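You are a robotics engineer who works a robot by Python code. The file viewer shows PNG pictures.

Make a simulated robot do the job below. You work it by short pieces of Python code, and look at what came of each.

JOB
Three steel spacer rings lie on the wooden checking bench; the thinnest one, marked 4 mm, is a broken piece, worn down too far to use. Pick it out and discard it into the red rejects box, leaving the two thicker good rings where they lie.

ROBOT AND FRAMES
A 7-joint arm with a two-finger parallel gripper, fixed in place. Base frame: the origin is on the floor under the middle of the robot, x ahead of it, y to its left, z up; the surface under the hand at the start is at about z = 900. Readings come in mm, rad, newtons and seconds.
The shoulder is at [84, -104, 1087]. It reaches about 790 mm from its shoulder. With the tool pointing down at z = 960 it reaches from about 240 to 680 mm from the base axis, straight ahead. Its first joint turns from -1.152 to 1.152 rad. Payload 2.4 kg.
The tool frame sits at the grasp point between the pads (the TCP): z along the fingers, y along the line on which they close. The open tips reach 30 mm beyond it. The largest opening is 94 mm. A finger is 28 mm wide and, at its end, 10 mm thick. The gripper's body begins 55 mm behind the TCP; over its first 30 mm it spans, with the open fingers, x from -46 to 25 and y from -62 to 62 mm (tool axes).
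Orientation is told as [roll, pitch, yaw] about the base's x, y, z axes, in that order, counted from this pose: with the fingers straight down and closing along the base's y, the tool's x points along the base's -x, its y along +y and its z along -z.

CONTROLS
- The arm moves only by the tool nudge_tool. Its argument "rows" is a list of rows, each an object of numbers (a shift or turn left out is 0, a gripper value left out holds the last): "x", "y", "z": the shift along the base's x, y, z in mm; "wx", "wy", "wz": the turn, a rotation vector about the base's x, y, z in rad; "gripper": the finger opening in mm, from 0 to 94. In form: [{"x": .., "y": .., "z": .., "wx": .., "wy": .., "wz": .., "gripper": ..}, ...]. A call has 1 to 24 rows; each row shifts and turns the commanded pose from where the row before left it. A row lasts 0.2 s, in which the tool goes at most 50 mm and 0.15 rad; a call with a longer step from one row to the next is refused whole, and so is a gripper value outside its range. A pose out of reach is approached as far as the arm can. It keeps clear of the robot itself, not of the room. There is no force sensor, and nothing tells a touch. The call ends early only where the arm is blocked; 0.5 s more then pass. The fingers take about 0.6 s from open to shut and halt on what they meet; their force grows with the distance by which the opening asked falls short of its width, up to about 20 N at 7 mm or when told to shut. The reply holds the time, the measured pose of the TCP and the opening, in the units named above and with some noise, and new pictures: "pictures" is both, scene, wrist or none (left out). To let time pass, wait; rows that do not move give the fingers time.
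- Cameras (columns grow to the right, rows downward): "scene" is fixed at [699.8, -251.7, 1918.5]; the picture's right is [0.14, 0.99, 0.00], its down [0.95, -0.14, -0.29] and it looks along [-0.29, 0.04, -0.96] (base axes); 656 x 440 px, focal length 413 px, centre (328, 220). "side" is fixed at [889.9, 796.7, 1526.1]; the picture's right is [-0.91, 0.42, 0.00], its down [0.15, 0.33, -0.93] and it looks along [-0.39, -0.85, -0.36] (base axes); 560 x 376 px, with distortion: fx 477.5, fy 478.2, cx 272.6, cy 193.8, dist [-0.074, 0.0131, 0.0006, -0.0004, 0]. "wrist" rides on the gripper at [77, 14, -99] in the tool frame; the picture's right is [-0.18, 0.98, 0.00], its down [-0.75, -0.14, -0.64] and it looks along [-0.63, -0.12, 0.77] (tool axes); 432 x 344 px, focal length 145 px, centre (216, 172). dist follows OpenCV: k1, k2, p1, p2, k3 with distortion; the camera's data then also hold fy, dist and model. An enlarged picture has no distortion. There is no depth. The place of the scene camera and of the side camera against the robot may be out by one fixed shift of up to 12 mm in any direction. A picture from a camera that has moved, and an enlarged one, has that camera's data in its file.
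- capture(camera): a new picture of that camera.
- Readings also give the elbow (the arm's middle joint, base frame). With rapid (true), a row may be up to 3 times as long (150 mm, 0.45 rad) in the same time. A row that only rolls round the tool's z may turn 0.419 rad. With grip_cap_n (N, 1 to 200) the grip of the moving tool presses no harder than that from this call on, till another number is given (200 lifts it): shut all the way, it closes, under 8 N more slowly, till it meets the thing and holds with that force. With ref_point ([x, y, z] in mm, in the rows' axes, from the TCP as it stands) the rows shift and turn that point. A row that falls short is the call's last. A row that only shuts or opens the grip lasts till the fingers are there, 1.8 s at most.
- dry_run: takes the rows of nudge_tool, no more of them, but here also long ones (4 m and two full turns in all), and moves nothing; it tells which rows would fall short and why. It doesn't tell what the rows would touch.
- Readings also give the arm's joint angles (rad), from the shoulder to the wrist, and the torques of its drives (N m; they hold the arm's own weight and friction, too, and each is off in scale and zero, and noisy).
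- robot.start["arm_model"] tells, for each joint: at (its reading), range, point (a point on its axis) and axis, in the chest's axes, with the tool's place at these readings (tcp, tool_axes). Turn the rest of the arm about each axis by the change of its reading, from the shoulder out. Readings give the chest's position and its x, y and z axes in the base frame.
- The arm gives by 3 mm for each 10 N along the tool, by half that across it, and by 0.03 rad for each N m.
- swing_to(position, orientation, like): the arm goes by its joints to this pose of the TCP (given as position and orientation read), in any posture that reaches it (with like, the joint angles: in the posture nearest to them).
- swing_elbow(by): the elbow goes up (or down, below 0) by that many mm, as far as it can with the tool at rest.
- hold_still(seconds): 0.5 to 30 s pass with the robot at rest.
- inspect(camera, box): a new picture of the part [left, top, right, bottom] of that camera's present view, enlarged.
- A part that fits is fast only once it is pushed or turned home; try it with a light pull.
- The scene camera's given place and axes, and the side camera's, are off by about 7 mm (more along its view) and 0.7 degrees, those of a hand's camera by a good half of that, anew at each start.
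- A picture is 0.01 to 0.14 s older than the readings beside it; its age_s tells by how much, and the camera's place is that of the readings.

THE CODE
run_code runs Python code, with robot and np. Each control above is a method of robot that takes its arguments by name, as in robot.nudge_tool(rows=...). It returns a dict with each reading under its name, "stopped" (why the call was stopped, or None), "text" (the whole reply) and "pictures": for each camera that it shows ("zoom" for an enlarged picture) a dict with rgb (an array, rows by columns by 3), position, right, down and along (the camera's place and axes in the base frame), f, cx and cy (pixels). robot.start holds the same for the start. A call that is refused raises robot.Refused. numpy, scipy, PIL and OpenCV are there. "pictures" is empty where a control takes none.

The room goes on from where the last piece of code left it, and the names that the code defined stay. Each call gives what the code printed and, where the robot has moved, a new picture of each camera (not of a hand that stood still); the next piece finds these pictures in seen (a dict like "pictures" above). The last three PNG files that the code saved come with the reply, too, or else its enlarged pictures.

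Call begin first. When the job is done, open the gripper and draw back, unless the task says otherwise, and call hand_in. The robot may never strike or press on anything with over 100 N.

Request:
begin()

```text
The code runs in /workdir/runs/start0.
time_s: 0.0
position: [257.2, -263.1, 1315.7]
orientation: [0.001, -0.001, 0.0]
width: 94.0
joint angles: [0.894, -0.15, -0.145, 1.431, 0.0, 1.855, -0.742]
joint torques: [-0.04, -0.04, -3.79, -3.96, -0.01, 0.03, 0.0]
elbow: [73.6, -94.9, 1412.2]
chest position: [0.3, 0.0, 1119.9]
chest axes: [[1.0, 0.0, 0.0], [0.0, 1.0, 0.0], [0.0, 0.0, 1.0]]
at 0 s; pictures: scene, wrist, side
```

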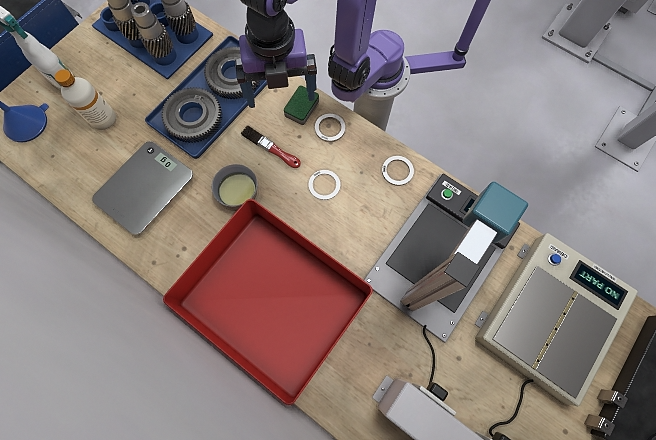

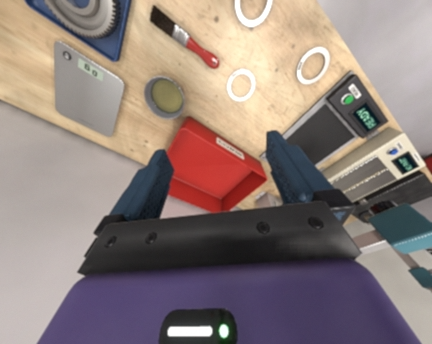

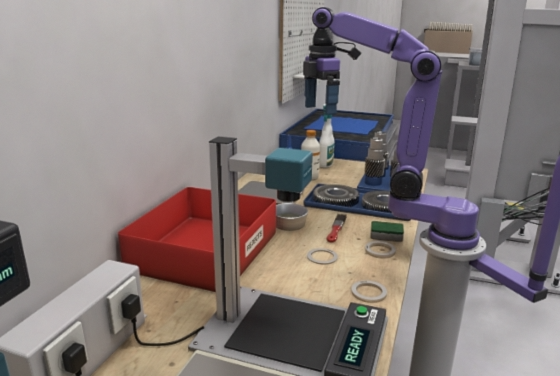

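```python
from PIL import Image
print(robot.start.keys())
print(robot.start['arm_model'])
for k,v in robot.start['pictures'].items():
    print(k,{a:b for a,b in v.items() if a!='rgb'})
zs={}
for n,b in [('A',[305,102,355,152]),('B',[299,160,349,210]),('C',[373,145,423,195])]:
    r=robot.inspect(camera='scene',box=b)
    z=r['pictures']['zoom']; zs[n]=z
    print(z['rgb'].shape,{a:b for a,b in z.items() if a!='rgb'})
    Image.fromarray(z['rgb']).save(f'ring{n}.png')
```

```text
dict_keys(['stopped', 'text', 'time_s', 'position', 'orientation', 'width', 'joint angles', 'joint torques', 'elbow', 'chest position', 'chest axes', 'pictures', 'arm_model'])
{'at': [0.89291, -0.1508, -0.14486, 1.43065, -0.00017, 1.85598, -0.74211], 'range': [[-1.11701, 1.11701], [-2.25147, 2.25147], [-1.46608, 2.05949], [0.03491, 2.56563], [-2.86234, 2.86234], [-2.00713, 2.00713], [-3.00197, 3.00197]], 'point': [[0.0, 0.0, -113.0], [84.0, -104.4, -33.0], [84.0, -104.4, 0.0], [72.4, -93.7, 292.0], [127.7, -144.4, 341.6], [257.0, -263.0, 393.0], [257.0, -263.0, 330.0]], 'axis': [[0.0, 0.0, -1.0], [0.0, 0.0, -1.0], [0.6759, 0.737, 0.0], [0.6759, 0.737, 0.0], [0.7073, -0.6486, 0.2813], [0.6759, 0.737, -0.0001], [0.0, -0.0001, -1.0]], 'slides': [False, False, False, False, False, False, False], 'tcp': [257.0, -263.0, 195.0], 'tool_axes': [[-1.0, 0.0, 0.0], [0.0, 1.0, -0.0001], [0.0, -0.0001, -1.0]]}
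scene {'position': array([ 699.8, -251.7, 1918.5]), 'right': array([0.1442, 0.9895, 0.    ]), 'down': array([ 0.9455, -0.1378, -0.2949]), 'along': array([-0.2918,  0.0425, -0.9555]), 'f': 413.4, 'cx': 328.0, 'cy': 220.0, 'age_s': 0.046}
wrist {'position': array([ 179.9, -249.1, 1413.8]), 'right': array([0.1835, 0.983 , 0.0011]), 'down': array([ 0.7534, -0.1414,  0.6421]), 'along': array([ 0.6314, -0.117 , -0.7666]), 'f': 144.6, 'cx': 216.0, 'cy': 172.0, 'age_s': 0.019}
side {'position': array([ 889.9,  796.7, 1526.1]), 'right': array([-0.9063,  0.4226,  0.    ]), 'down': array([ 0.152 ,  0.3259, -0.9331]), 'along': array([-0.3943, -0.8457, -0.3596]), 'f': 477.5, 'cx': 272.6, 'cy': 193.8, 'fy': 478.2, 'dist': array([-0.074 ,  0.0131,  0.0006, -0.0004,  0.    ]), 'model': 'radial', 'age_s': 0.048}
(440, 656, 3) {'position': array([ 699.8, -251.7, 1918.5]), 'right': array([0.1442, 0.9895, 0.    ]), 'down': array([ 0.9455, -0.1378, -0.2949]), 'along': array([-0.2918,  0.0425, -0.9555]), 'f': 3638.0, 'cx': 310.4, 'cy': 1038.4, 'age_s': 0.046}
(440, 656, 3) {'position': array([ 699.8, -251.7, 1918.5]), 'right': array([0.1442, 0.9895, 0.    ]), 'down': array([ 0.9455, -0.1378, -0.2949]), 'along': array([-0.2918,  0.0425, -0.9555]), 'f': 3638.0, 'cx': 363.2, 'cy': 528.0, 'age_s': 0.046}
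(440, 656, 3) {'position': array([ 699.8, -251.7, 1918.5]), 'right': array([0.1442, 0.9895, 0.    ]), 'down': array([ 0.9455, -0.1378, -0.2949]), 'along': array([-0.2918,  0.0425, -0.9555]), 'f': 3638.0, 'cx': -288.0, 'cy': 660.0, 'age_s': 0.046}
at 0 s; pictures: ringA.png, ringB.png, ringC.png
```

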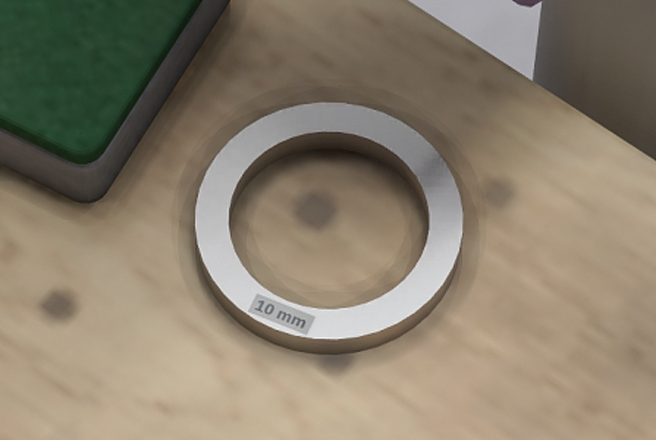

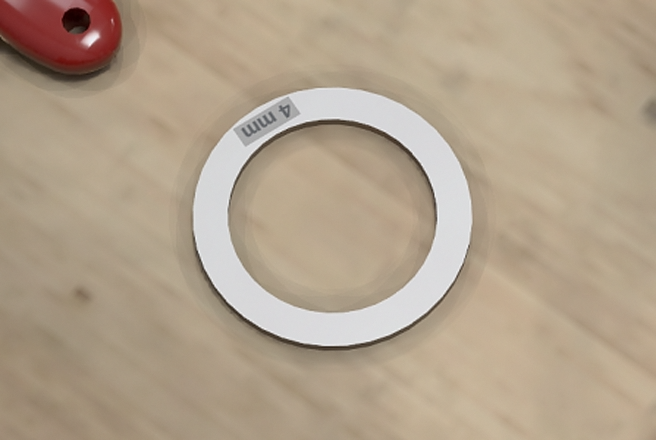

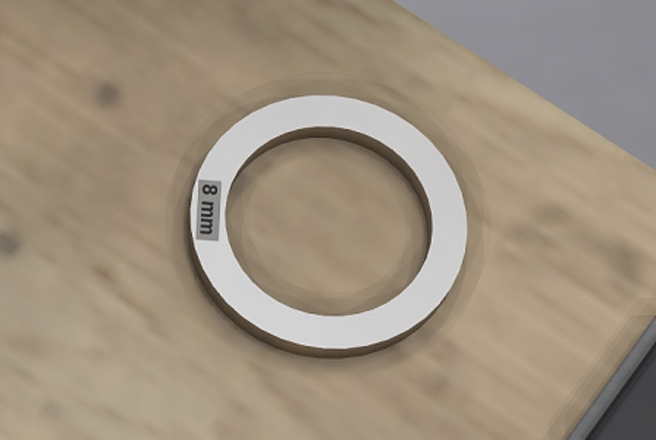

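```python
import cv2
def ray(c,u,v):
    x=(u-c['cx'])/c['f']; y=(v-c['cy'])/c.get('fy',c['f'])
    if c.get('dist') is not None:
        p=cv2.undistortPoints(np.array([[[x,y]]],float),np.eye(3),np.array(c['dist']))[0,0]; x,y=p
    d=np.array(c['along'])+x*np.array(c['right'])+y*np.array(c['down'])
    return np.array(c['position'],float), d/np.linalg.norm(d)
def onz(c,u,v,z):
    o,d=ray(c,u,v); return o+d*(z-o[2])/d[2]
def tri(rs):
    A=np.zeros((3,3));b=np.zeros(3)
    for o,d in rs:
        M=np.eye(3)-np.outer(d,d);A+=M;b+=M@o
    p=np.linalg.solve(A,b)
    return p,[np.linalg.norm(np.cross(p-o,d)) for o,d in rs]
def proj(c,p):
    q=np.array(p,float)-c['position']
    z=q@c['along']
    return np.array([c['cx']+c['f']*(q@c['right'])/z, c['cy']+c.get('fy',c['f'])*(q@c['down'])/z])
S=robot.start['pictures']
np.set_printoptions(precision=2,suppress=True)
for n,(u,v) in dict(A=(329,220),B=(332.5,216),C=(328.5,221)).items():
    print(n,onz(zs[n],u,v,904))
print(onz(zs['B'],193,216,904),onz(zs['B'],472,216,904),onz(zs['B'],228,216,904),onz(zs['B'],437,216,904))
print('tri',tri([ray(zs['B'],332.5,216),ray(S['side'],322,256),ray(S['wrist'],241,85)]))
print('tri',tri([ray(zs['B'],332.5,216),ray(S['side'],322,256)]))
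r=robot.inspect(camera='side',box=[270,200,420,310]); zside=r['pictures']['zoom']
Image.fromarray(zside['rgb']).save('a.png')
r=robot.inspect(camera='scene',box=[140,150,420,420]); zsc=r['pictures']['zoom']
Image.fromarray(zsc['rgb']).save('b.png')
r=robot.inspect(camera='side',box=[100,160,320,310]); zside2=r['pictures']['zoom']
Image.fromarray(zside2['rgb']).save('c.png')
```

```text
A [ 125.03 -162.07  904.  ]
B [ 291.8  -201.57  904.  ]
C [279.12  -1.57 904.  ]
[ 285.77 -242.95  904.  ] [ 297.83 -160.19  904.  ] [ 287.28 -232.57  904.  ] [ 296.31 -170.57  904.  ]
tri (array([ 279.7 , -194.39,  894.34]), [np.float64(10.052936339502118), np.float64(3.739623717900561), np.float64(9.136245355065471)])
tri (array([ 281.82, -199.17,  894.07]), [np.float64(5.834679121396192), np.float64(5.834679121396252)])
at 0 s; pictures: a.png, b.png, c.png
```

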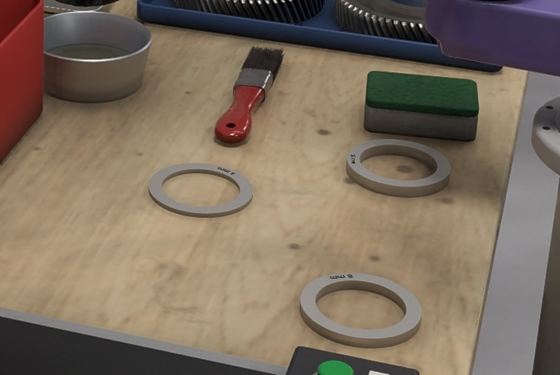

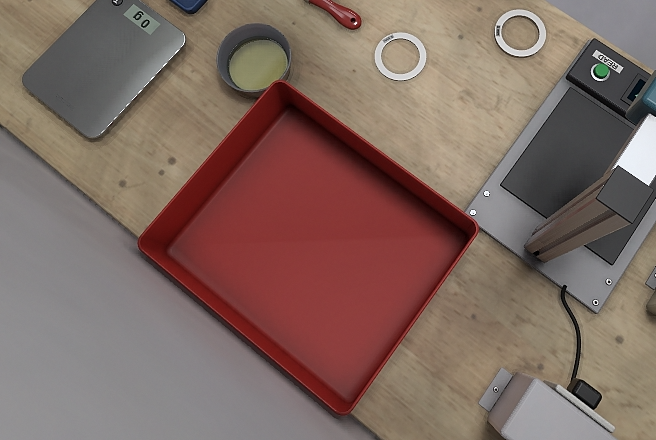

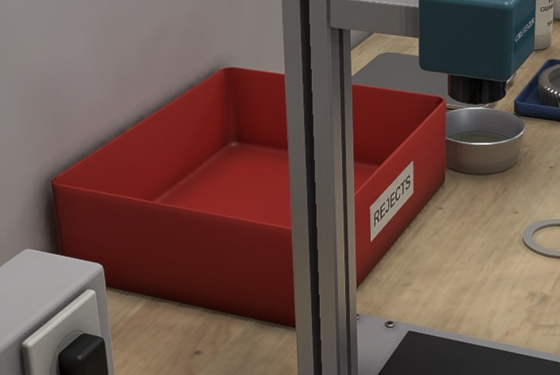

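```python
for a,b in [((279,82),(443,98)),((139,245),(226,69)),((345,413),(54,183))]:
    print(tri([ray(zsc,*a),ray(zside2,*b)]))
for a in [(279,82),(478,228),(345,413),(139,245)]:
    print(onz(zsc,*a,1000))
print('brush',onz(zsc,360,22,910))
print('col',onz(S['scene'],462,270,1250),onz(S['scene'],497,205,1200))
print(tri([ray(S['scene'],462,270),ray(S['side'],223,140)]),tri([ray(S['scene'],500,203),ray(S['side'],289,152)]))
print(robot.dry_run(rows=[dict(x=28,y=65,z=-100),dict(z=-150),dict(z=-135)])['text'])
```

```text
(array([ 339.27, -383.79, 1004.28]), [np.float64(6.812784974707012), np.float64(6.812784974706894)])
(array([ 544.94, -590.27, 1005.3 ]), [np.float64(5.911191595556007), np.float64(5.911191595556)])
(array([ 790.71, -342.04, 1005.72]), [np.float64(5.397968947114491), np.float64(5.397968947114485)])
[ 344.6 -386.1 1000. ]
[ 593.29 -137.81 1000.  ]
[ 796.69 -343.46 1000.  ]
[ 549.91 -593.35 1000.  ]
brush [ 224.91 -258.88  910.  ]
col [ 611.65  -17.95 1250.  ] [ 496.63   92.05 1200.  ]
(array([ 612.15,  -32.55, 1297.51]), [np.float64(5.945044817206001), np.float64(5.945044817206243)]) (array([ 515.68,   57.86, 1286.37]), [np.float64(2.802194993288984), np.float64(2.8021949932888695)])
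every row is in reach
at 0 s; pictures: scene, wrist, side
```

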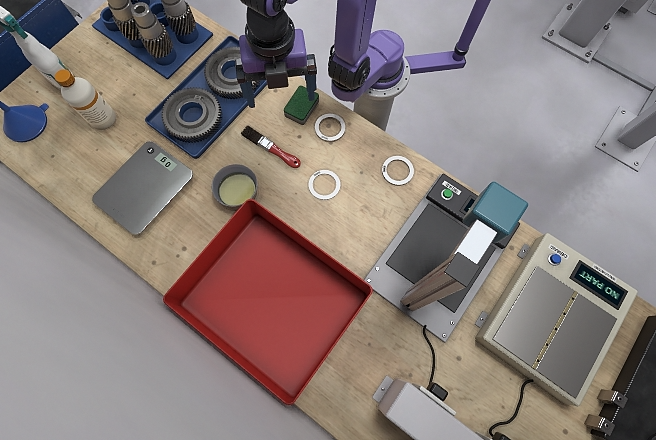

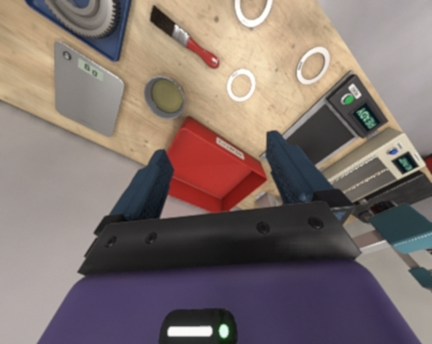

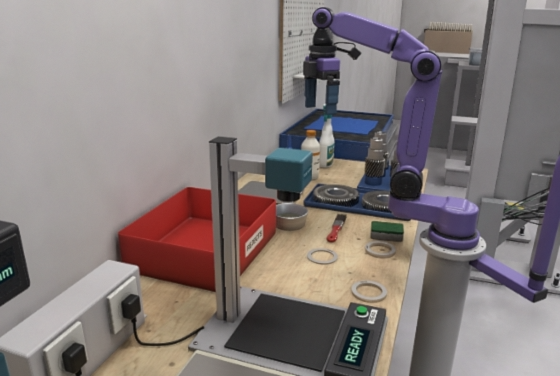

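```python
from scipy.spatial.transform import Rotation as Rot
cmd=np.array([257.0,-263.0,1315.0])
last=robot.start
def move(to,step=35,grip=None,wz=0,**kw):
    global cmd,last
    d=np.array(to,float)-cmd
    n=max(1,int(np.ceil(np.linalg.norm(d)/step)),int(np.ceil(abs(wz)/0.12)))
    rows=[dict(x=d[0]/n,y=d[1]/n,z=d[2]/n,wz=wz/n) for i in range(n)]
    if grip is not None:
        for r in rows:r['gripper']=grip
    last=robot.nudge_tool(rows=rows,**kw)
    cmd=np.array(to,float)
    print(last['stopped'],last['position'],last['orientation'],last['width'],last['joint torques'])
    return last
views=[]
def look(p,half=40,name=None):
    r=robot.capture(camera='wrist'); c=r['pictures']['wrist']
    u,v=proj(c,p)
    b=[int(u-half*1.256),int(v-half),int(u+half*1.256),int(v+half)]
    b=[max(b[0],0),max(b[1],0),min(b[2],432),min(b[3],344)]
    r=robot.inspect(camera='wrist',box=b); z=r['pictures']['zoom']
    views.append(dict(z=z,c=c,pos=r.get('position'),ori=r.get('orientation')))
    if name: Image.fromarray(z['rgb']).save(name)
    return z
P=np.array([285,-198,900.])
look(P,30,'w0.png')
move([285,-198,1180]); robot.hold_still(seconds=0.5)
look(P,36,'w1.png')
move([285,-198,1050]); robot.hold_still(seconds=0.5)
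look(P,50,'w2.png')
print([ (v['pos'],v['ori']) for v in views])
```

```text
None [285.9, -198.4, 1179.8] [-0.001, 0.001, 0.0] 94.0 [0.17, -0.26, -3.36, -4.6, 0.1, 0.12, -0.03]
None [285.5, -198.1, 1049.9] [0.001, -0.001, 0.0] 94.0 [0.0, -0.11, -4.0, -3.13, -0.01, -0.02, 0.02]
[(None, None), (None, None), (None, None)]
at 4 s; pictures: scene, wrist, side, w0.png, w1.png, w2.png
```

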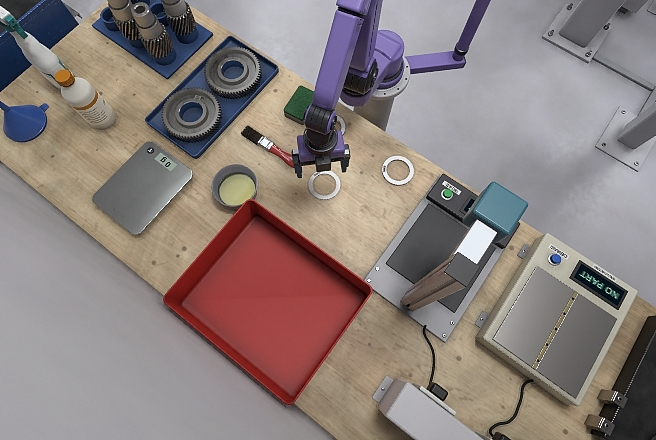

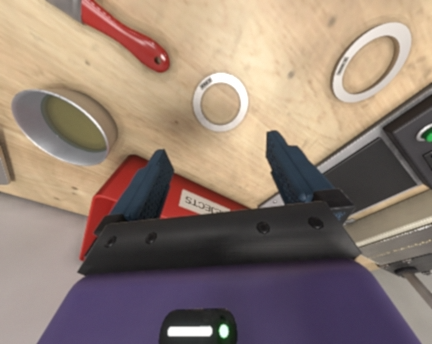

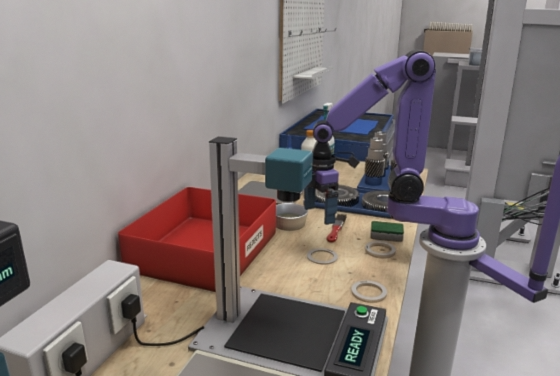

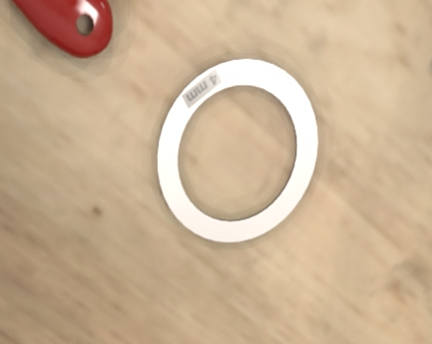

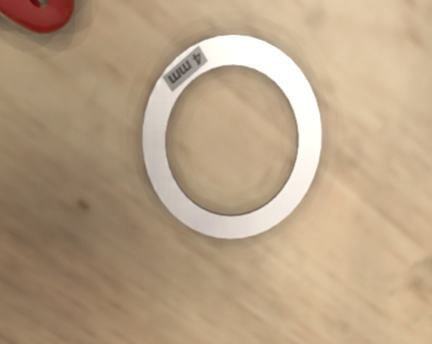

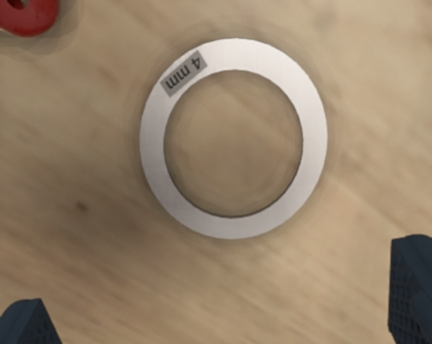

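```python
Rcmd=Rot.identity()
def goto(to,rv=None,step=35,grip=None,pr=True,**kw):
    global cmd,last,Rcmd
    d=np.array(to,float)-cmd
    Rt=Rcmd if rv is None else (rv if isinstance(rv,Rot) else Rot.from_euler('xyz',rv))
    w=(Rt*Rcmd.inv()).as_rotvec()
    n=max(1,int(np.ceil(np.linalg.norm(d)/step)),int(np.ceil(np.linalg.norm(w)/0.12)))
    rows=[dict(x=d[0]/n,y=d[1]/n,z=d[2]/n,wx=w[0]/n,wy=w[1]/n,wz=w[2]/n) for i in range(n)]
    if grip is not None:
        for r in rows:r['gripper']=grip
    dr=robot.dry_run(rows=rows)['text']
    if 'every row is in reach' not in dr:
        print('DRY',dr); return None
    last=robot.nudge_tool(rows=rows,**kw)
    cmd=np.array(to,float); Rcmd=Rt
    if pr: print(last['stopped'],last['position'],last['orientation'],last['width'],last['joint torques'])
    return last
P=np.array([282,-194,900.])
for pos,e in [([285,-198,1050],[0,0,0.7]),([285,-198,1050],[0,0,-0.7]),([290,-198,1050],[0,0.3,0]),([310,-198,1050],[0,-0.3,0]),([285,-198,1050],[0.3,0,0]),([285,-198,1050],[-0.3,0,0]),([283,-195,1000],[0,0,0])]:
    r=goto(pos,e)
    if r is None: continue
    robot.hold_still(seconds=0.5)
    look(P,55 if pos[2]>1020 else 62)
ims=[cv2.resize(v['z']['rgb'],(432,344)) for v in views]
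while len(ims)%4: ims.append(np.zeros_like(ims[0]))
Image.fromarray(np.vstack([np.hstack(ims[i:i+4]) for i in range(0,len(ims),4)])).save('m.png')
```

```text
None [285.2, -198.2, 1049.9] [0.0, 0.002, 0.702] 94.0 [0.23, -0.45, -3.7, -3.41, -0.01, 0.02, -0.02]
None [285.2, -198.1, 1049.9] [0.003, -0.001, -0.698] 94.0 [-0.35, 0.05, -3.71, -3.45, 0.0, 0.01, 0.03]
None [289.7, -198.8, 1050.3] [0.003, 0.298, 0.002] 94.0 [0.35, 0.14, -5.39, -2.72, -0.06, 0.24, 0.03]
None [310.8, -198.0, 1050.6] [-0.004, -0.302, 0.001] 94.0 [0.23, -0.42, -3.69, -3.39, 0.2, -0.31, -0.04]
None [283.9, -197.9, 1049.9] [0.299, -0.004, 0.002] 94.0 [-0.19, -0.28, -5.03, -2.91, 0.26, 0.15, -0.01]
None [285.9, -198.2, 1050.2] [-0.302, 0.001, 0.005] 94.0 [-0.16, 0.23, -3.39, -3.3, -0.3, 0.1, 0.03]
None [282.6, -195.8, 999.1] [-0.007, -0.003, 0.0] 94.0 [-0.29, -0.1, -4.61, -2.9, 0.03, 0.11, 0.0]
at 18 s; pictures: scene, wrist, side, m.png
```

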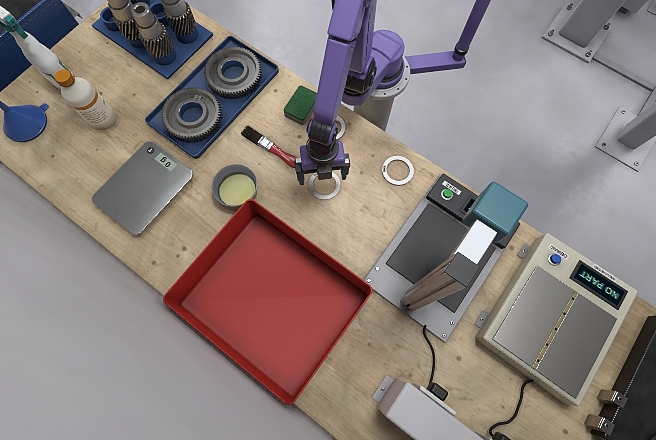

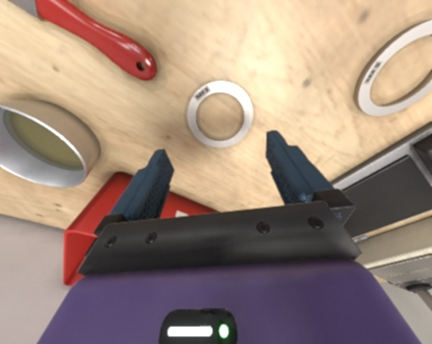

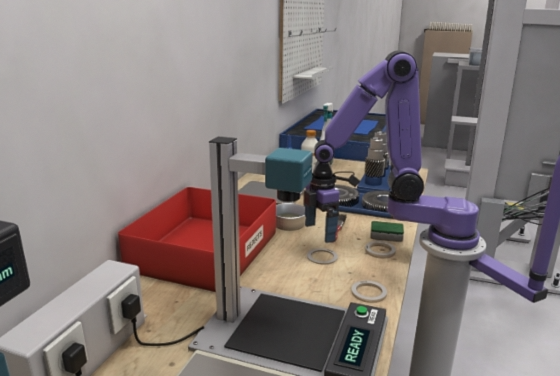

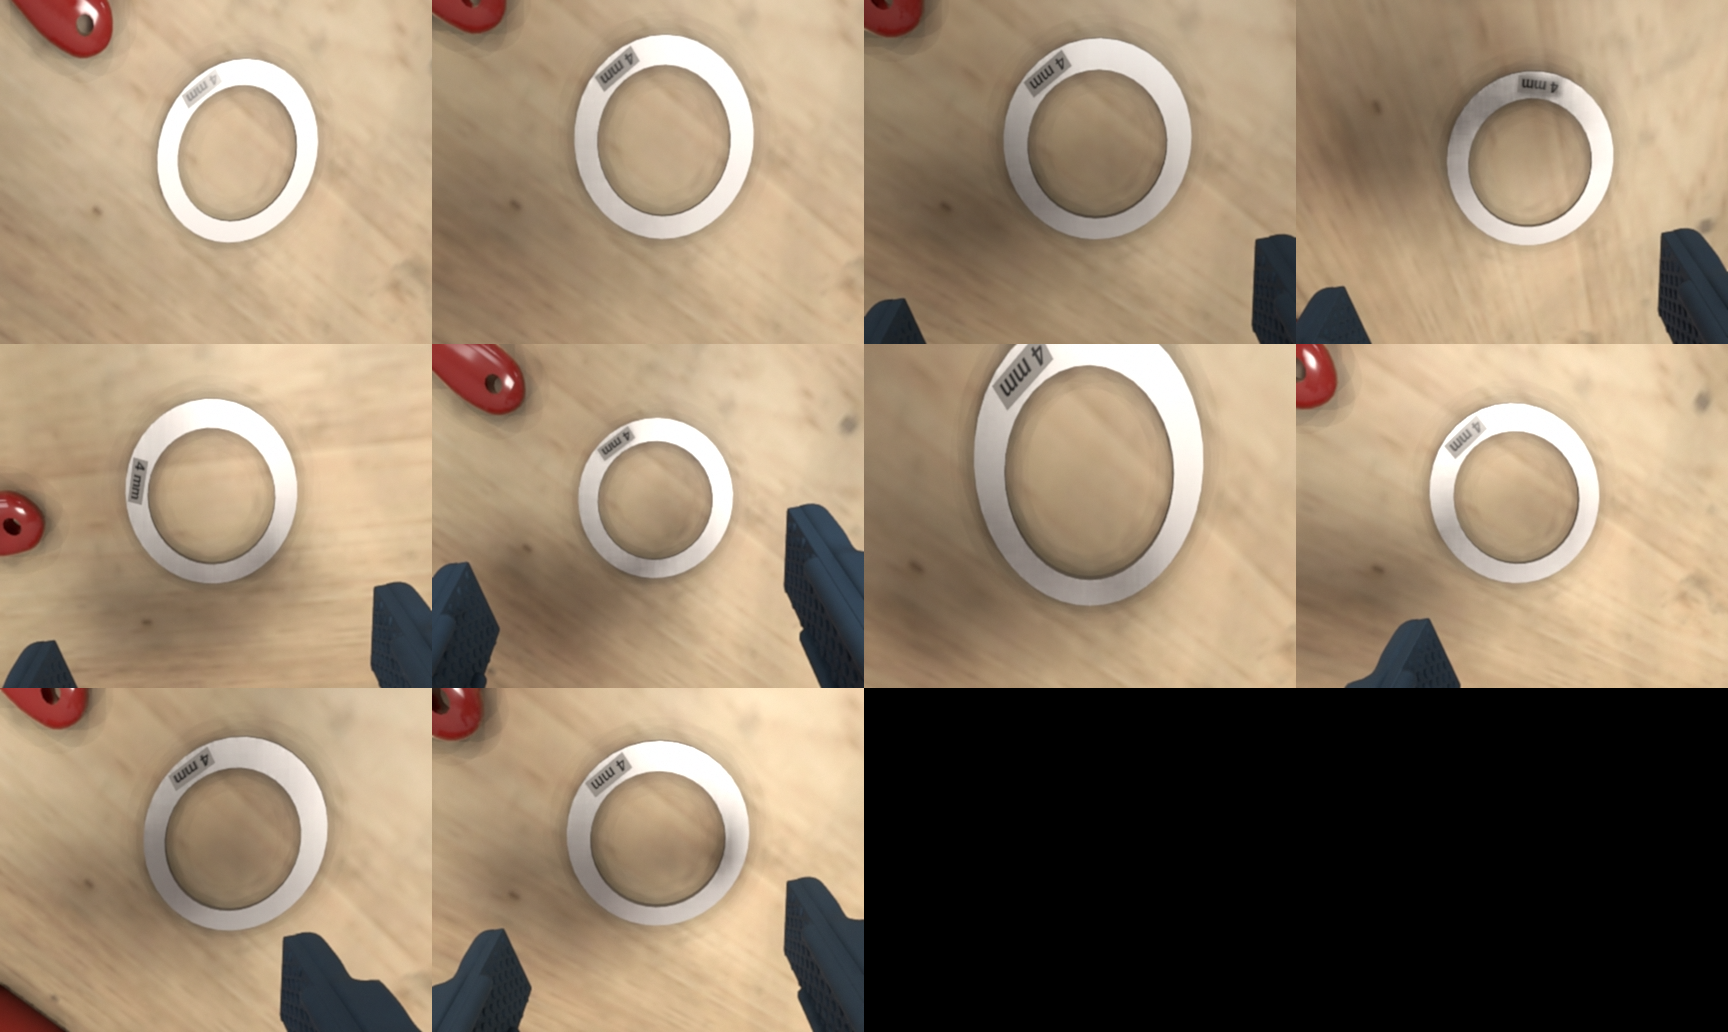

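```python
from scipy.optimize import least_squares
from scipy import ndimage as ndi
def edges(z):
    im=z['rgb'].astype(float)
    s=(im[...,0]-im[...,2])/(im[...,0]+1)
    m=((s<0.16)&(im[...,0]>60)).astype(np.uint8)
    m=cv2.morphologyEx(m,cv2.MORPH_CLOSE,np.ones((3,3),np.uint8))
    lab,n=ndi.label(m); k=np.argmax(np.bincount(lab.ravel())[1:])+1
    m=(lab==k).astype(np.uint8)
    cs,h=cv2.findContours(m,cv2.RETR_CCOMP,cv2.CHAIN_APPROX_NONE)
    cs=sorted(cs,key=lambda c:-cv2.contourArea(c))
    out=[]
    for c in cs[:2]:
        c=c[:,0,:].astype(float)+0.5
        c=c[(c[:,1]>3)&(c[:,1]<im.shape[0]-3)]
        out.append(c[::4])
    return out
E=[edges(v['z']) for v in views]
ims=[]
for v,e in zip(views,E):
    im=v['z']['rgb'].copy()
    for c in e:
        for p in c: cv2.circle(im,(int(p[0]),int(p[1])),1,(0,255,0),-1)
    ims.append(im)
while len(ims)%4: ims.append(np.zeros_like(ims[0]))
Image.fromarray(np.vstack([np.hstack(ims[i:i+4]) for i in range(0,len(ims),4)])).save('m.png')
def camfix(c,x):
    M=np.array([c['right'],c['down'],c['along']]).T
    U,_,Vt=np.linalg.svd(M); M=U@Vt
    M2=M@Rot.from_rotvec(x[3:6]).as_matrix()
    d=dict(c); d['position']=np.array(c['position'])+M@x[:3]
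    d['right'],d['down'],d['along']=M2.T
    return d
def bp(c,pts,z):
    d=c['along'][None]+((pts[:,:1]-c['cx'])/c['f'])*c['right'][None]+((pts[:,1:]-c['cy'])/c['f'])*c['down'][None]
    return c['position']+d*((z-c['position'][2])/d[:,2:])
def res(x,use):
    out=[]
    for i in use:
        v=views[i]; c=camfix(v['z'],x[5:11])
        for j in (0,1):
            if j>=len(E[i]) or (i==6 and j==1): continue
            q=bp(c,E[i][j],x[2])
            r=np.hypot(q[:,0]-x[0],q[:,1]-x[1])
            if i==6: r=r-np.where(r>36,x[3],x[4])
            else: r=r-x[3+j]
            out.append(r*np.sqrt(10/len(r))*(250/(c['position'][2]-x[2])))
    out.append(x[5:8]/3*0.5); out.append(x[8:11]/0.005*0.5)
    return np.concatenate(out)
for use in [range(10),range(1,10),[0,1,2,3,4,9]]:
    s=least_squares(res,[282,-194,900,42,31,0,0,0,0,0,0],args=(list(use),),loss='soft_l1',f_scale=0.3,x_scale=[1]*8+[.003]*3)
    print(s.x[:8],s.x[8:]*1000,s.cost)
    if len(use)==10: X=s.x
for i,v in enumerate(views):
    c=camfix(v['z'],X[5:11]); q=bp(c,E[i][0],X[2])
    f=least_squares(lambda a:np.hypot(q[:,0]-a[0],q[:,1]-a[1])-a[2],[282,-194,42],loss='soft_l1',f_scale=0.3)
    print(i,f.x)
```

```text
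[ 273.81 -188.49  904.27   42.12   31.65    0.02   -1.39    5.26] [ 5.45  3.73 -5.16] 12.137396108947932
[ 273.74 -188.4   903.07   42.45   31.91   -0.59   -2.25    4.14] [ 2.05  5.54 -3.1 ] 10.621660879336652
[ 273.81 -188.36  906.33   42.27   31.78    0.1     0.23    2.75] [ 5.09  3.65 -5.58] 5.656130799025965
0 [ 274.13 -188.07   42.15]
1 [ 273.12 -188.52   42.26]
2 [ 273.75 -188.14   42.04]
3 [ 274.13 -188.47   42.19]
4 [ 273.89 -188.6    42.09]
5 [ 273.13 -188.99   42.14]
6 [ 273.56 -188.47   42.24]
7 [ 274.15 -188.5    42.27]
8 [ 273.74 -188.14   41.94]
9 [ 273.43 -188.18   42.01]
at 18 s; pictures: m.png
```

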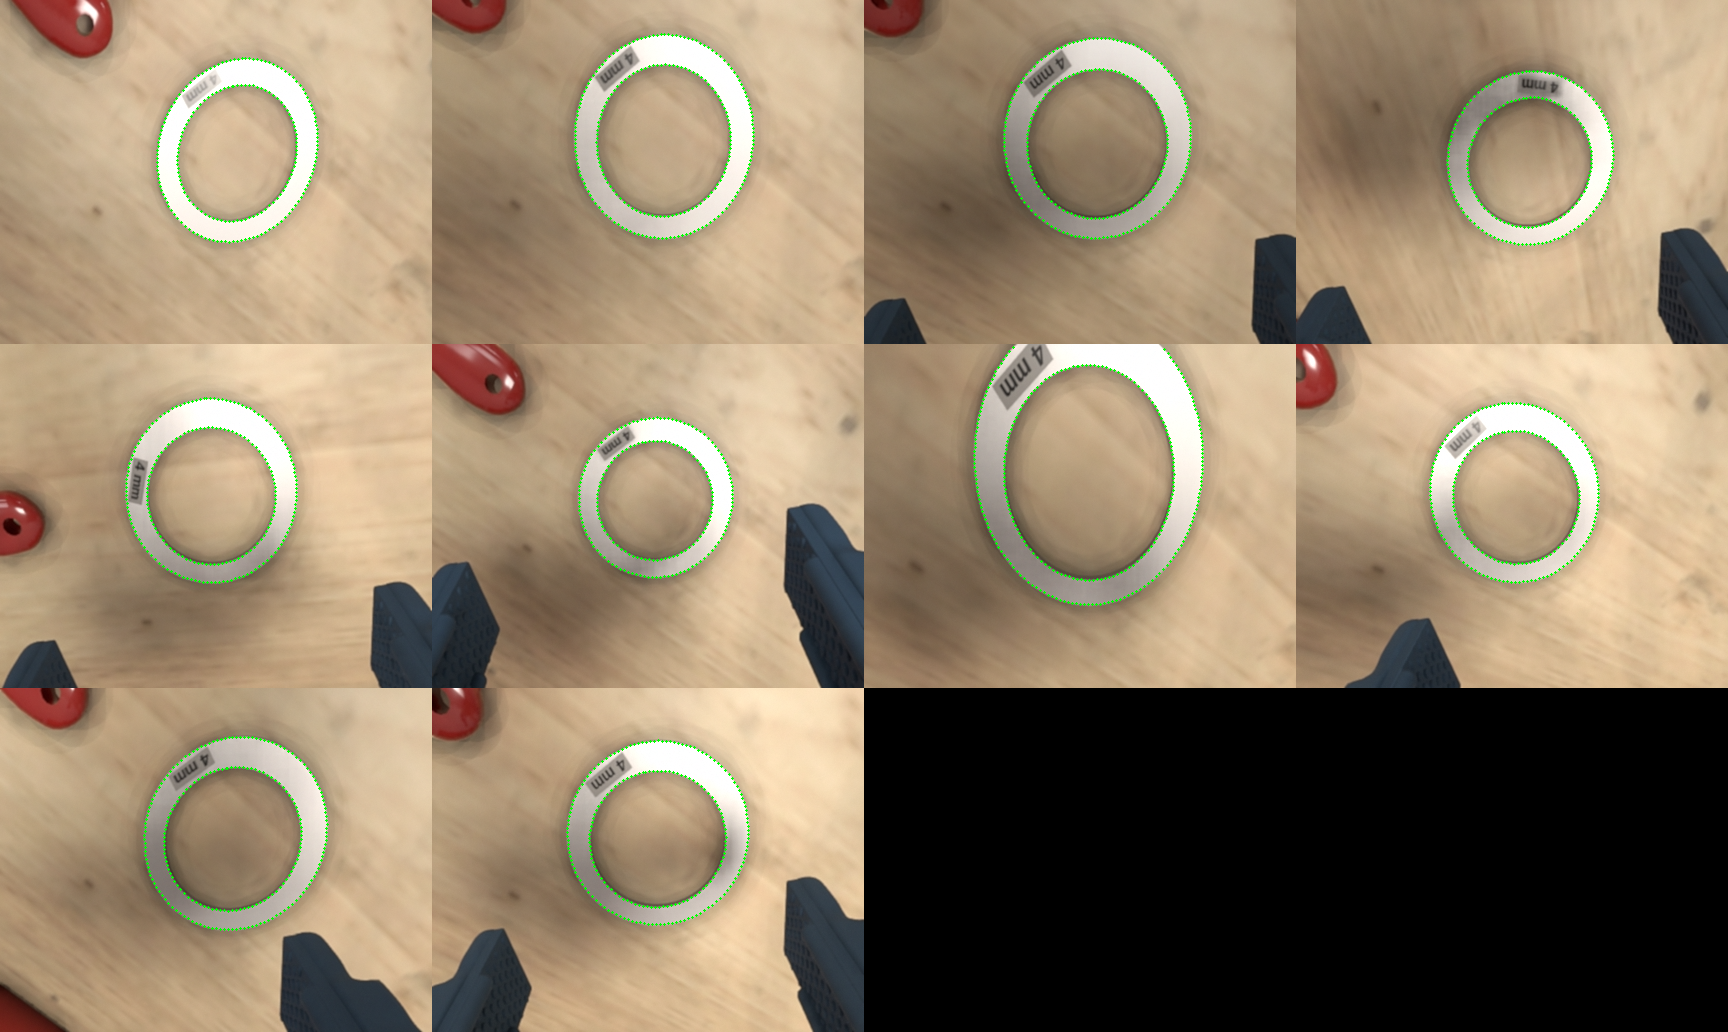

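```python
P=np.array([273.8,-188.4,904])
goto([273.8,-188.4,965],step=20)
goto([273.8,-188.4,942],step=8)
r=robot.hold_still(seconds=0.6); print(r['position'],r['orientation'],r['joint torques'])
z=look(P,70)
c=camfix(z,X[5:11])
im=cv2.resize(z['rgb'],None,fx=2,fy=2,interpolation=cv2.INTER_CUBIC)
pos=np.array(r['position'])
for sy in (-1,1):
    for dx in (-14,-7,0,7,14):
        p=proj(c,pos+[dx,sy*47,-30])*2; cv2.circle(im,(int(p[0]),int(p[1])),2,(255,0,0),-1)
for a in np.linspace(0,6.28,40):
    p=proj(c,P+[42.1*np.cos(a),42.1*np.sin(a),0])*2; cv2.circle(im,(int(p[0]),int(p[1])),1,(0,255,0),-1)
Image.fromarray(im).save('a.png')
Image.fromarray(robot.inspect(camera='side',box=[285,222,365,276])['pictures']['zoom']['rgb']).save('b.png')
Image.fromarray(robot.inspect(camera='scene',box=[279,145,369,205])['pictures']['zoom']['rgb']).save('c.png')
```

```text
None [274.3, -188.0, 963.0] [-0.001, 0.0, 0.0] 94.0 [-0.38, 0.4, -4.98, -1.69, -0.08, -0.07, 0.04]
None [273.8, -187.0, 941.9] [-0.001, -0.001, 0.0] 94.0 [-0.18, -0.03, -5.33, -1.23, -0.02, 0.09, 0.01]
[273.7, -186.9, 942.3] [-0.001, -0.001, 0.0] [-0.01, -0.12, -5.25, -1.56, 0.01, 0.04, 0.0]
at 21 s; pictures: scene, wrist, side, a.png, b.png, c.png
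```

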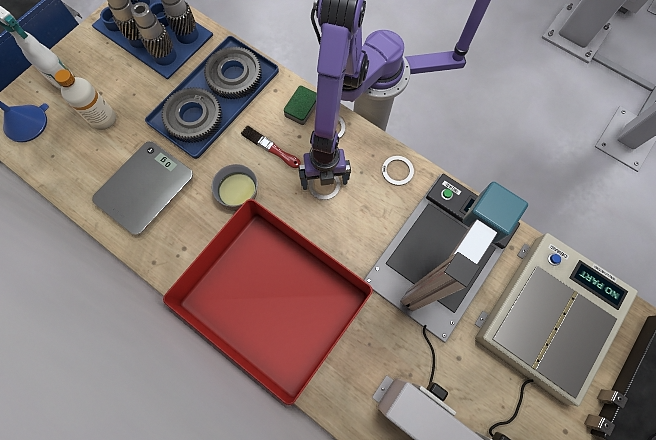

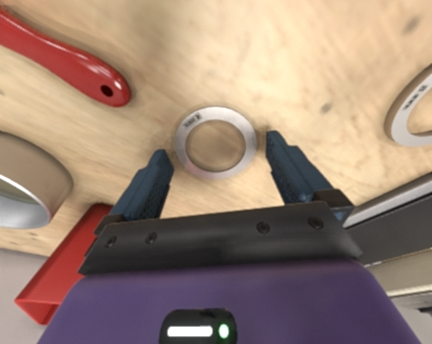

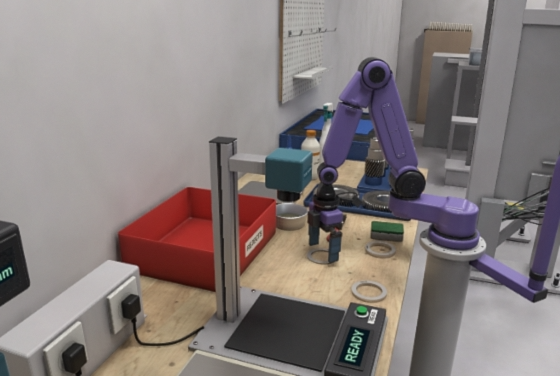

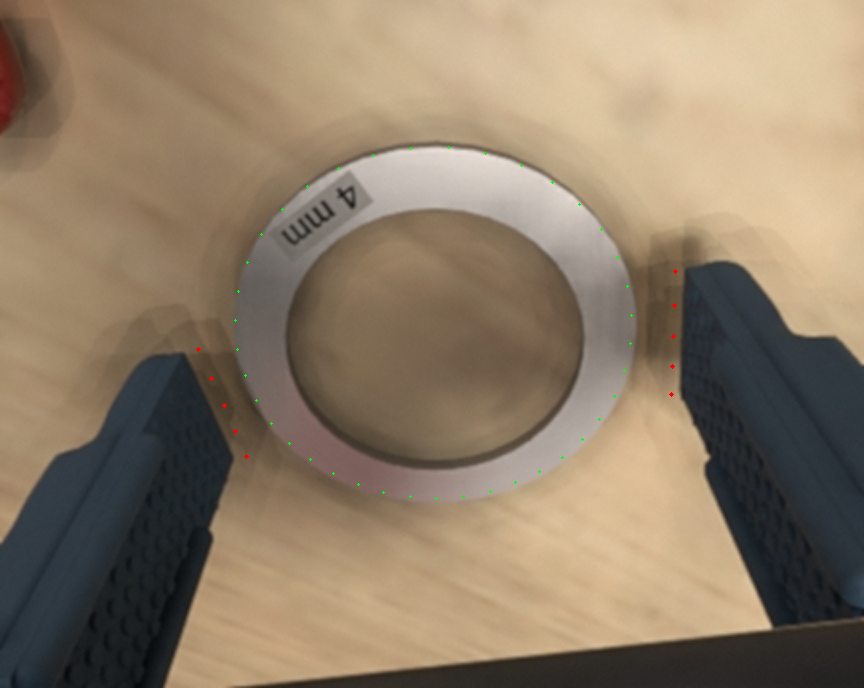

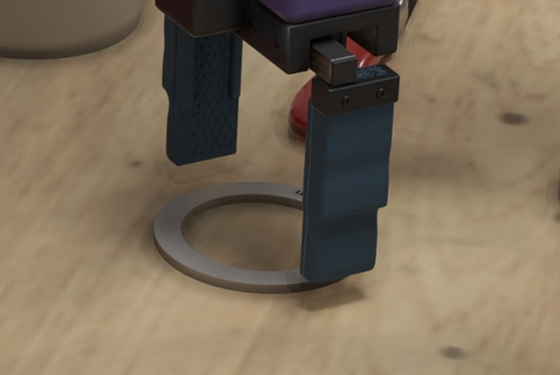

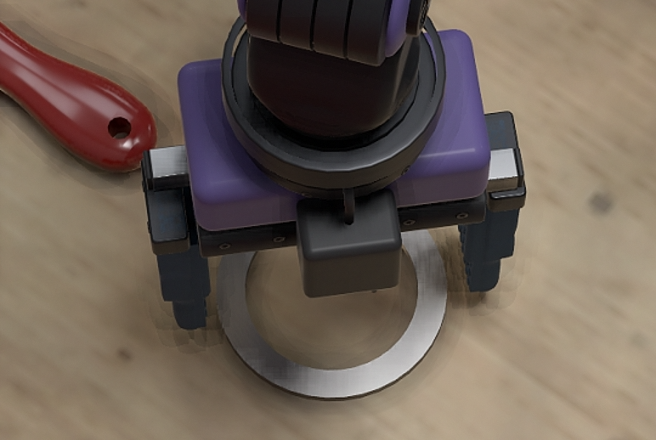

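```python
def rd(n=5):
    rs=[robot.hold_still(seconds=0.5) for i in range(n)]
    p=np.mean([r['position'] for r in rs],0); t=np.mean([r['joint torques'] for r in rs],0); o=np.mean([r['orientation'] for r in rs],0)
    print('cmd',cmd,'pos',p,'ori',o*1000,'tq',t,'w',rs[-1]['width'])
    return p,t
zc=views[-1]['z']
E.append(edges(zc))
s=least_squares(res,X,args=(list(range(11)),),loss='soft_l1',f_scale=0.3,x_scale=[1]*8+[.003]*3); print(s.x[:8],s.x[8:]*1000,s.cost)
X=s.x
for zz in (938,935):
    goto([273.8,-189.2,zz],step=2,pr=False); rd(3)
Image.fromarray(cv2.resize(look(P,70)['rgb'],None,fx=2,fy=2,interpolation=cv2.INTER_CUBIC)).save('a.png')
Image.fromarray(robot.inspect(camera='side',box=[295,232,355,272])['pictures']['zoom']['rgb']).save('b.png')
```

```text
[ 273.77 -188.41  903.25   42.32   31.86   -0.04   -1.89    4.35] [ 3.55  3.7  -4.63] 109.96273899037972
cmd [ 273.8 -189.2  938. ] pos [ 274.2 -188.6  937.9] ori [-1.   -0.67  0.  ] tq [-0.04 -0.11 -5.25 -1.41 -0.    0.02 -0.  ] w 94.0
cmd [ 273.8 -189.2  935. ] pos [ 273.1 -189.3  935.1] ori [-1. -1.  0.] tq [-0.   -0.16 -5.27 -1.36  0.01  0.01 -0.  ] w 94.0
at 25 s; pictures: scene, wrist, side, a.png, b.png
```

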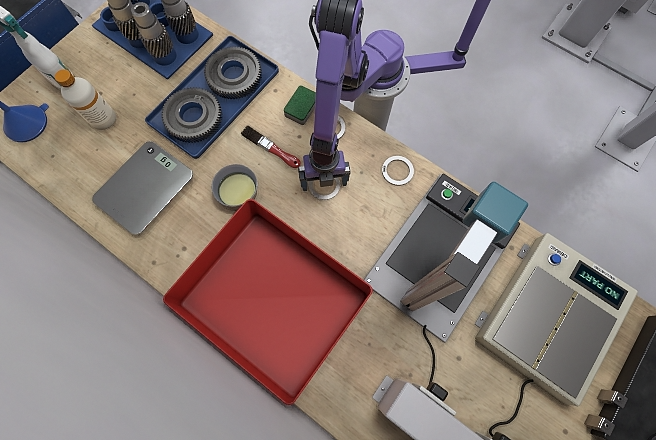

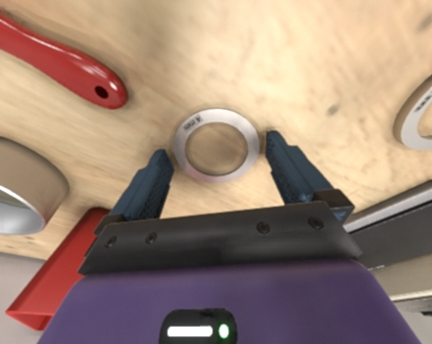

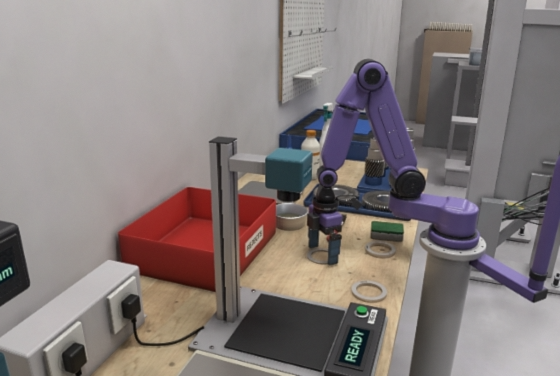

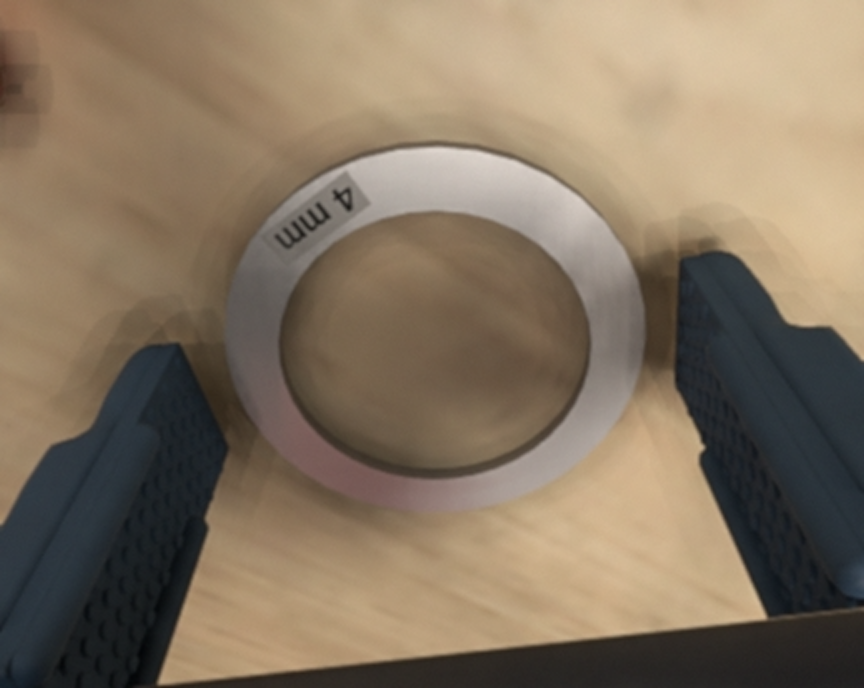

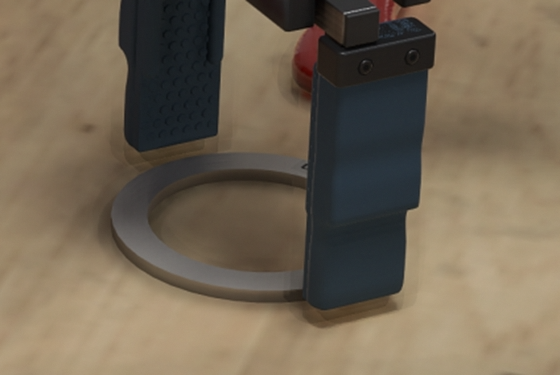

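```python
for zz in (933,931.5,930.8):
    goto([273.8,-188.9,zz],step=1,pr=False); rd(3)
Image.fromarray(cv2.resize(look(P,70)['rgb'],None,fx=2,fy=2,interpolation=cv2.INTER_CUBIC)).save('a.png')
Image.fromarray(robot.inspect(camera='side',box=[295,232,355,272])['pictures']['zoom']['rgb']).save('b.png')
```

```text
cmd [ 273.8 -188.9  933. ] pos [ 273.67 -187.8   933.67] ori [-1.   -0.67  0.  ] tq [ 0.02 -0.15 -5.35 -1.36  0.    0.02  0.  ] w 94.0
cmd [ 273.8 -188.9  931.5] pos [ 273.2 -188.6  931.4] ori [-1. -1.  0.] tq [-0.01 -0.07 -5.39 -1.25  0.01  0.03  0.  ] w 94.0
cmd [ 273.8 -188.9  930.8] pos [ 273.7 -189.3  930. ] ori [-1. -1.  0.] tq [-0.04 -0.1  -5.32 -1.26  0.01  0.02  0.01] w 94.0
at 32 s; pictures: scene, wrist, side, a.png, b.png
```

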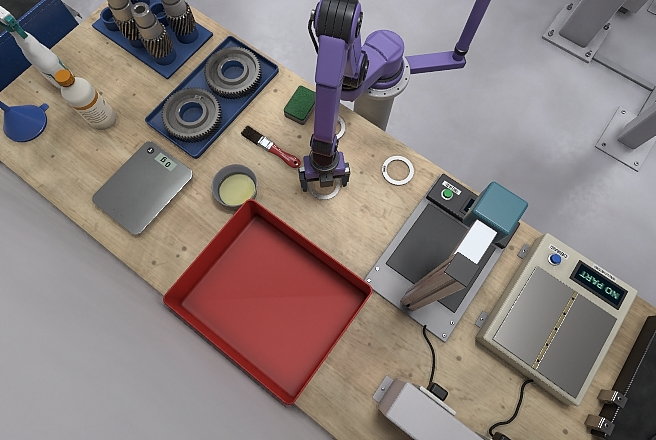

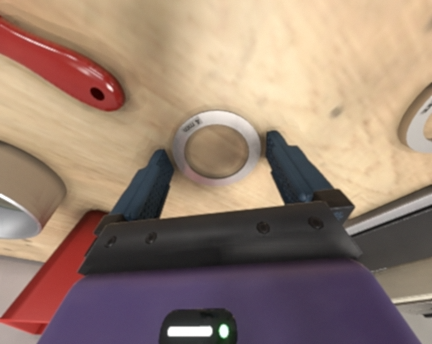

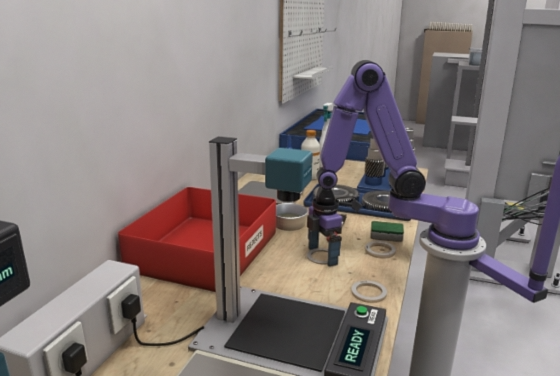

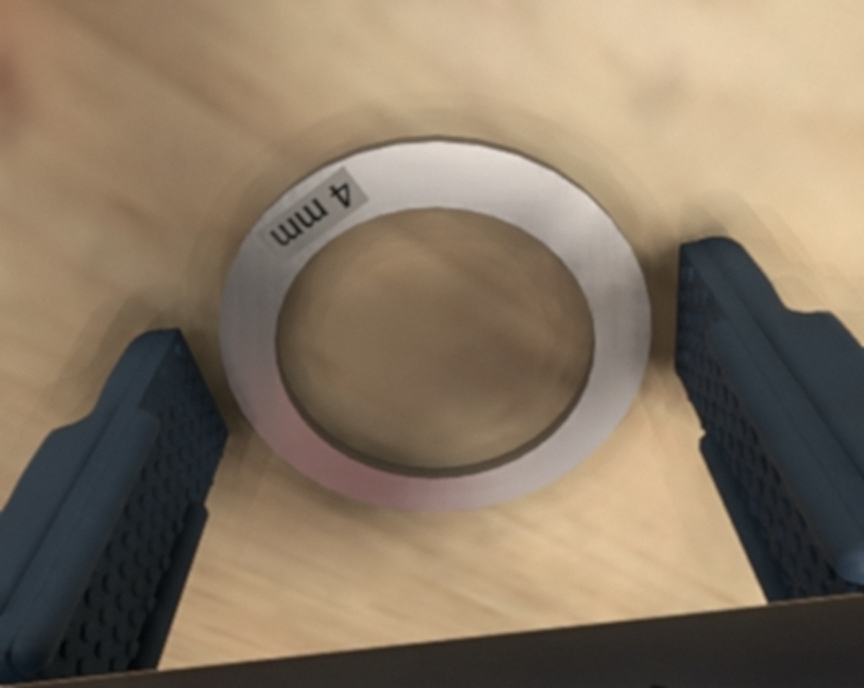

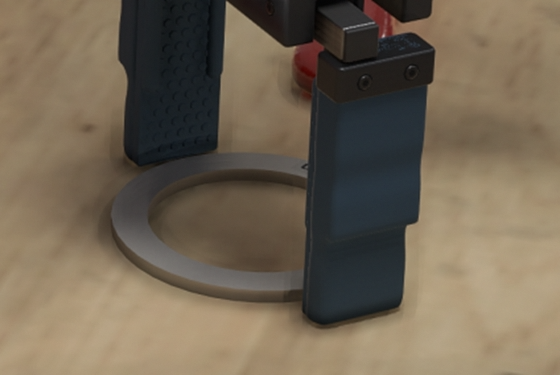

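```python
r=robot.nudge_tool(rows=[dict(gripper=g) for g in (90,86,82,78,74,70,70,70)]); print(r['width'],r['position'])
rd(2)
Image.fromarray(robot.inspect(camera='side',box=[295,232,355,272])['pictures']['zoom']['rgb']).save('c.png')
goto([273.8,-188.9,943],step=2); rd(2)
Image.fromarray(cv2.resize(look(P+[0,0,12],70)['rgb'],None,fx=2,fy=2,interpolation=cv2.INTER_CUBIC)).save('a.png')
Image.fromarray(robot.inspect(camera='side',box=[295,232,355,272])['pictures']['zoom']['rgb']).save('b.png')
```

```text
82.7 [273.7, -189.3, 929.9]
cmd [ 273.8 -188.9  930.8] pos [ 273.7 -189.3  929.9] ori [ 1. -1.  0.] tq [-0.07 -0.01 -5.28 -1.29 -0.11  0.01  0.06] w 82.7
None [274.0, -188.7, 941.6] [-0.001, -0.001, 0.0] 82.7 [-0.11, 0.0, -5.55, -1.88, 0.02, 0.1, -0.01]
cmd [ 273.8 -188.9  943. ] pos [ 274.05 -188.7   941.65] ori [-1. -1.  0.] tq [-0.01 -0.12 -5.25 -1.52  0.01  0.01  0.  ] w 82.7
at 38 s; pictures: scene, wrist, side, c.png, a.png, b.png
```

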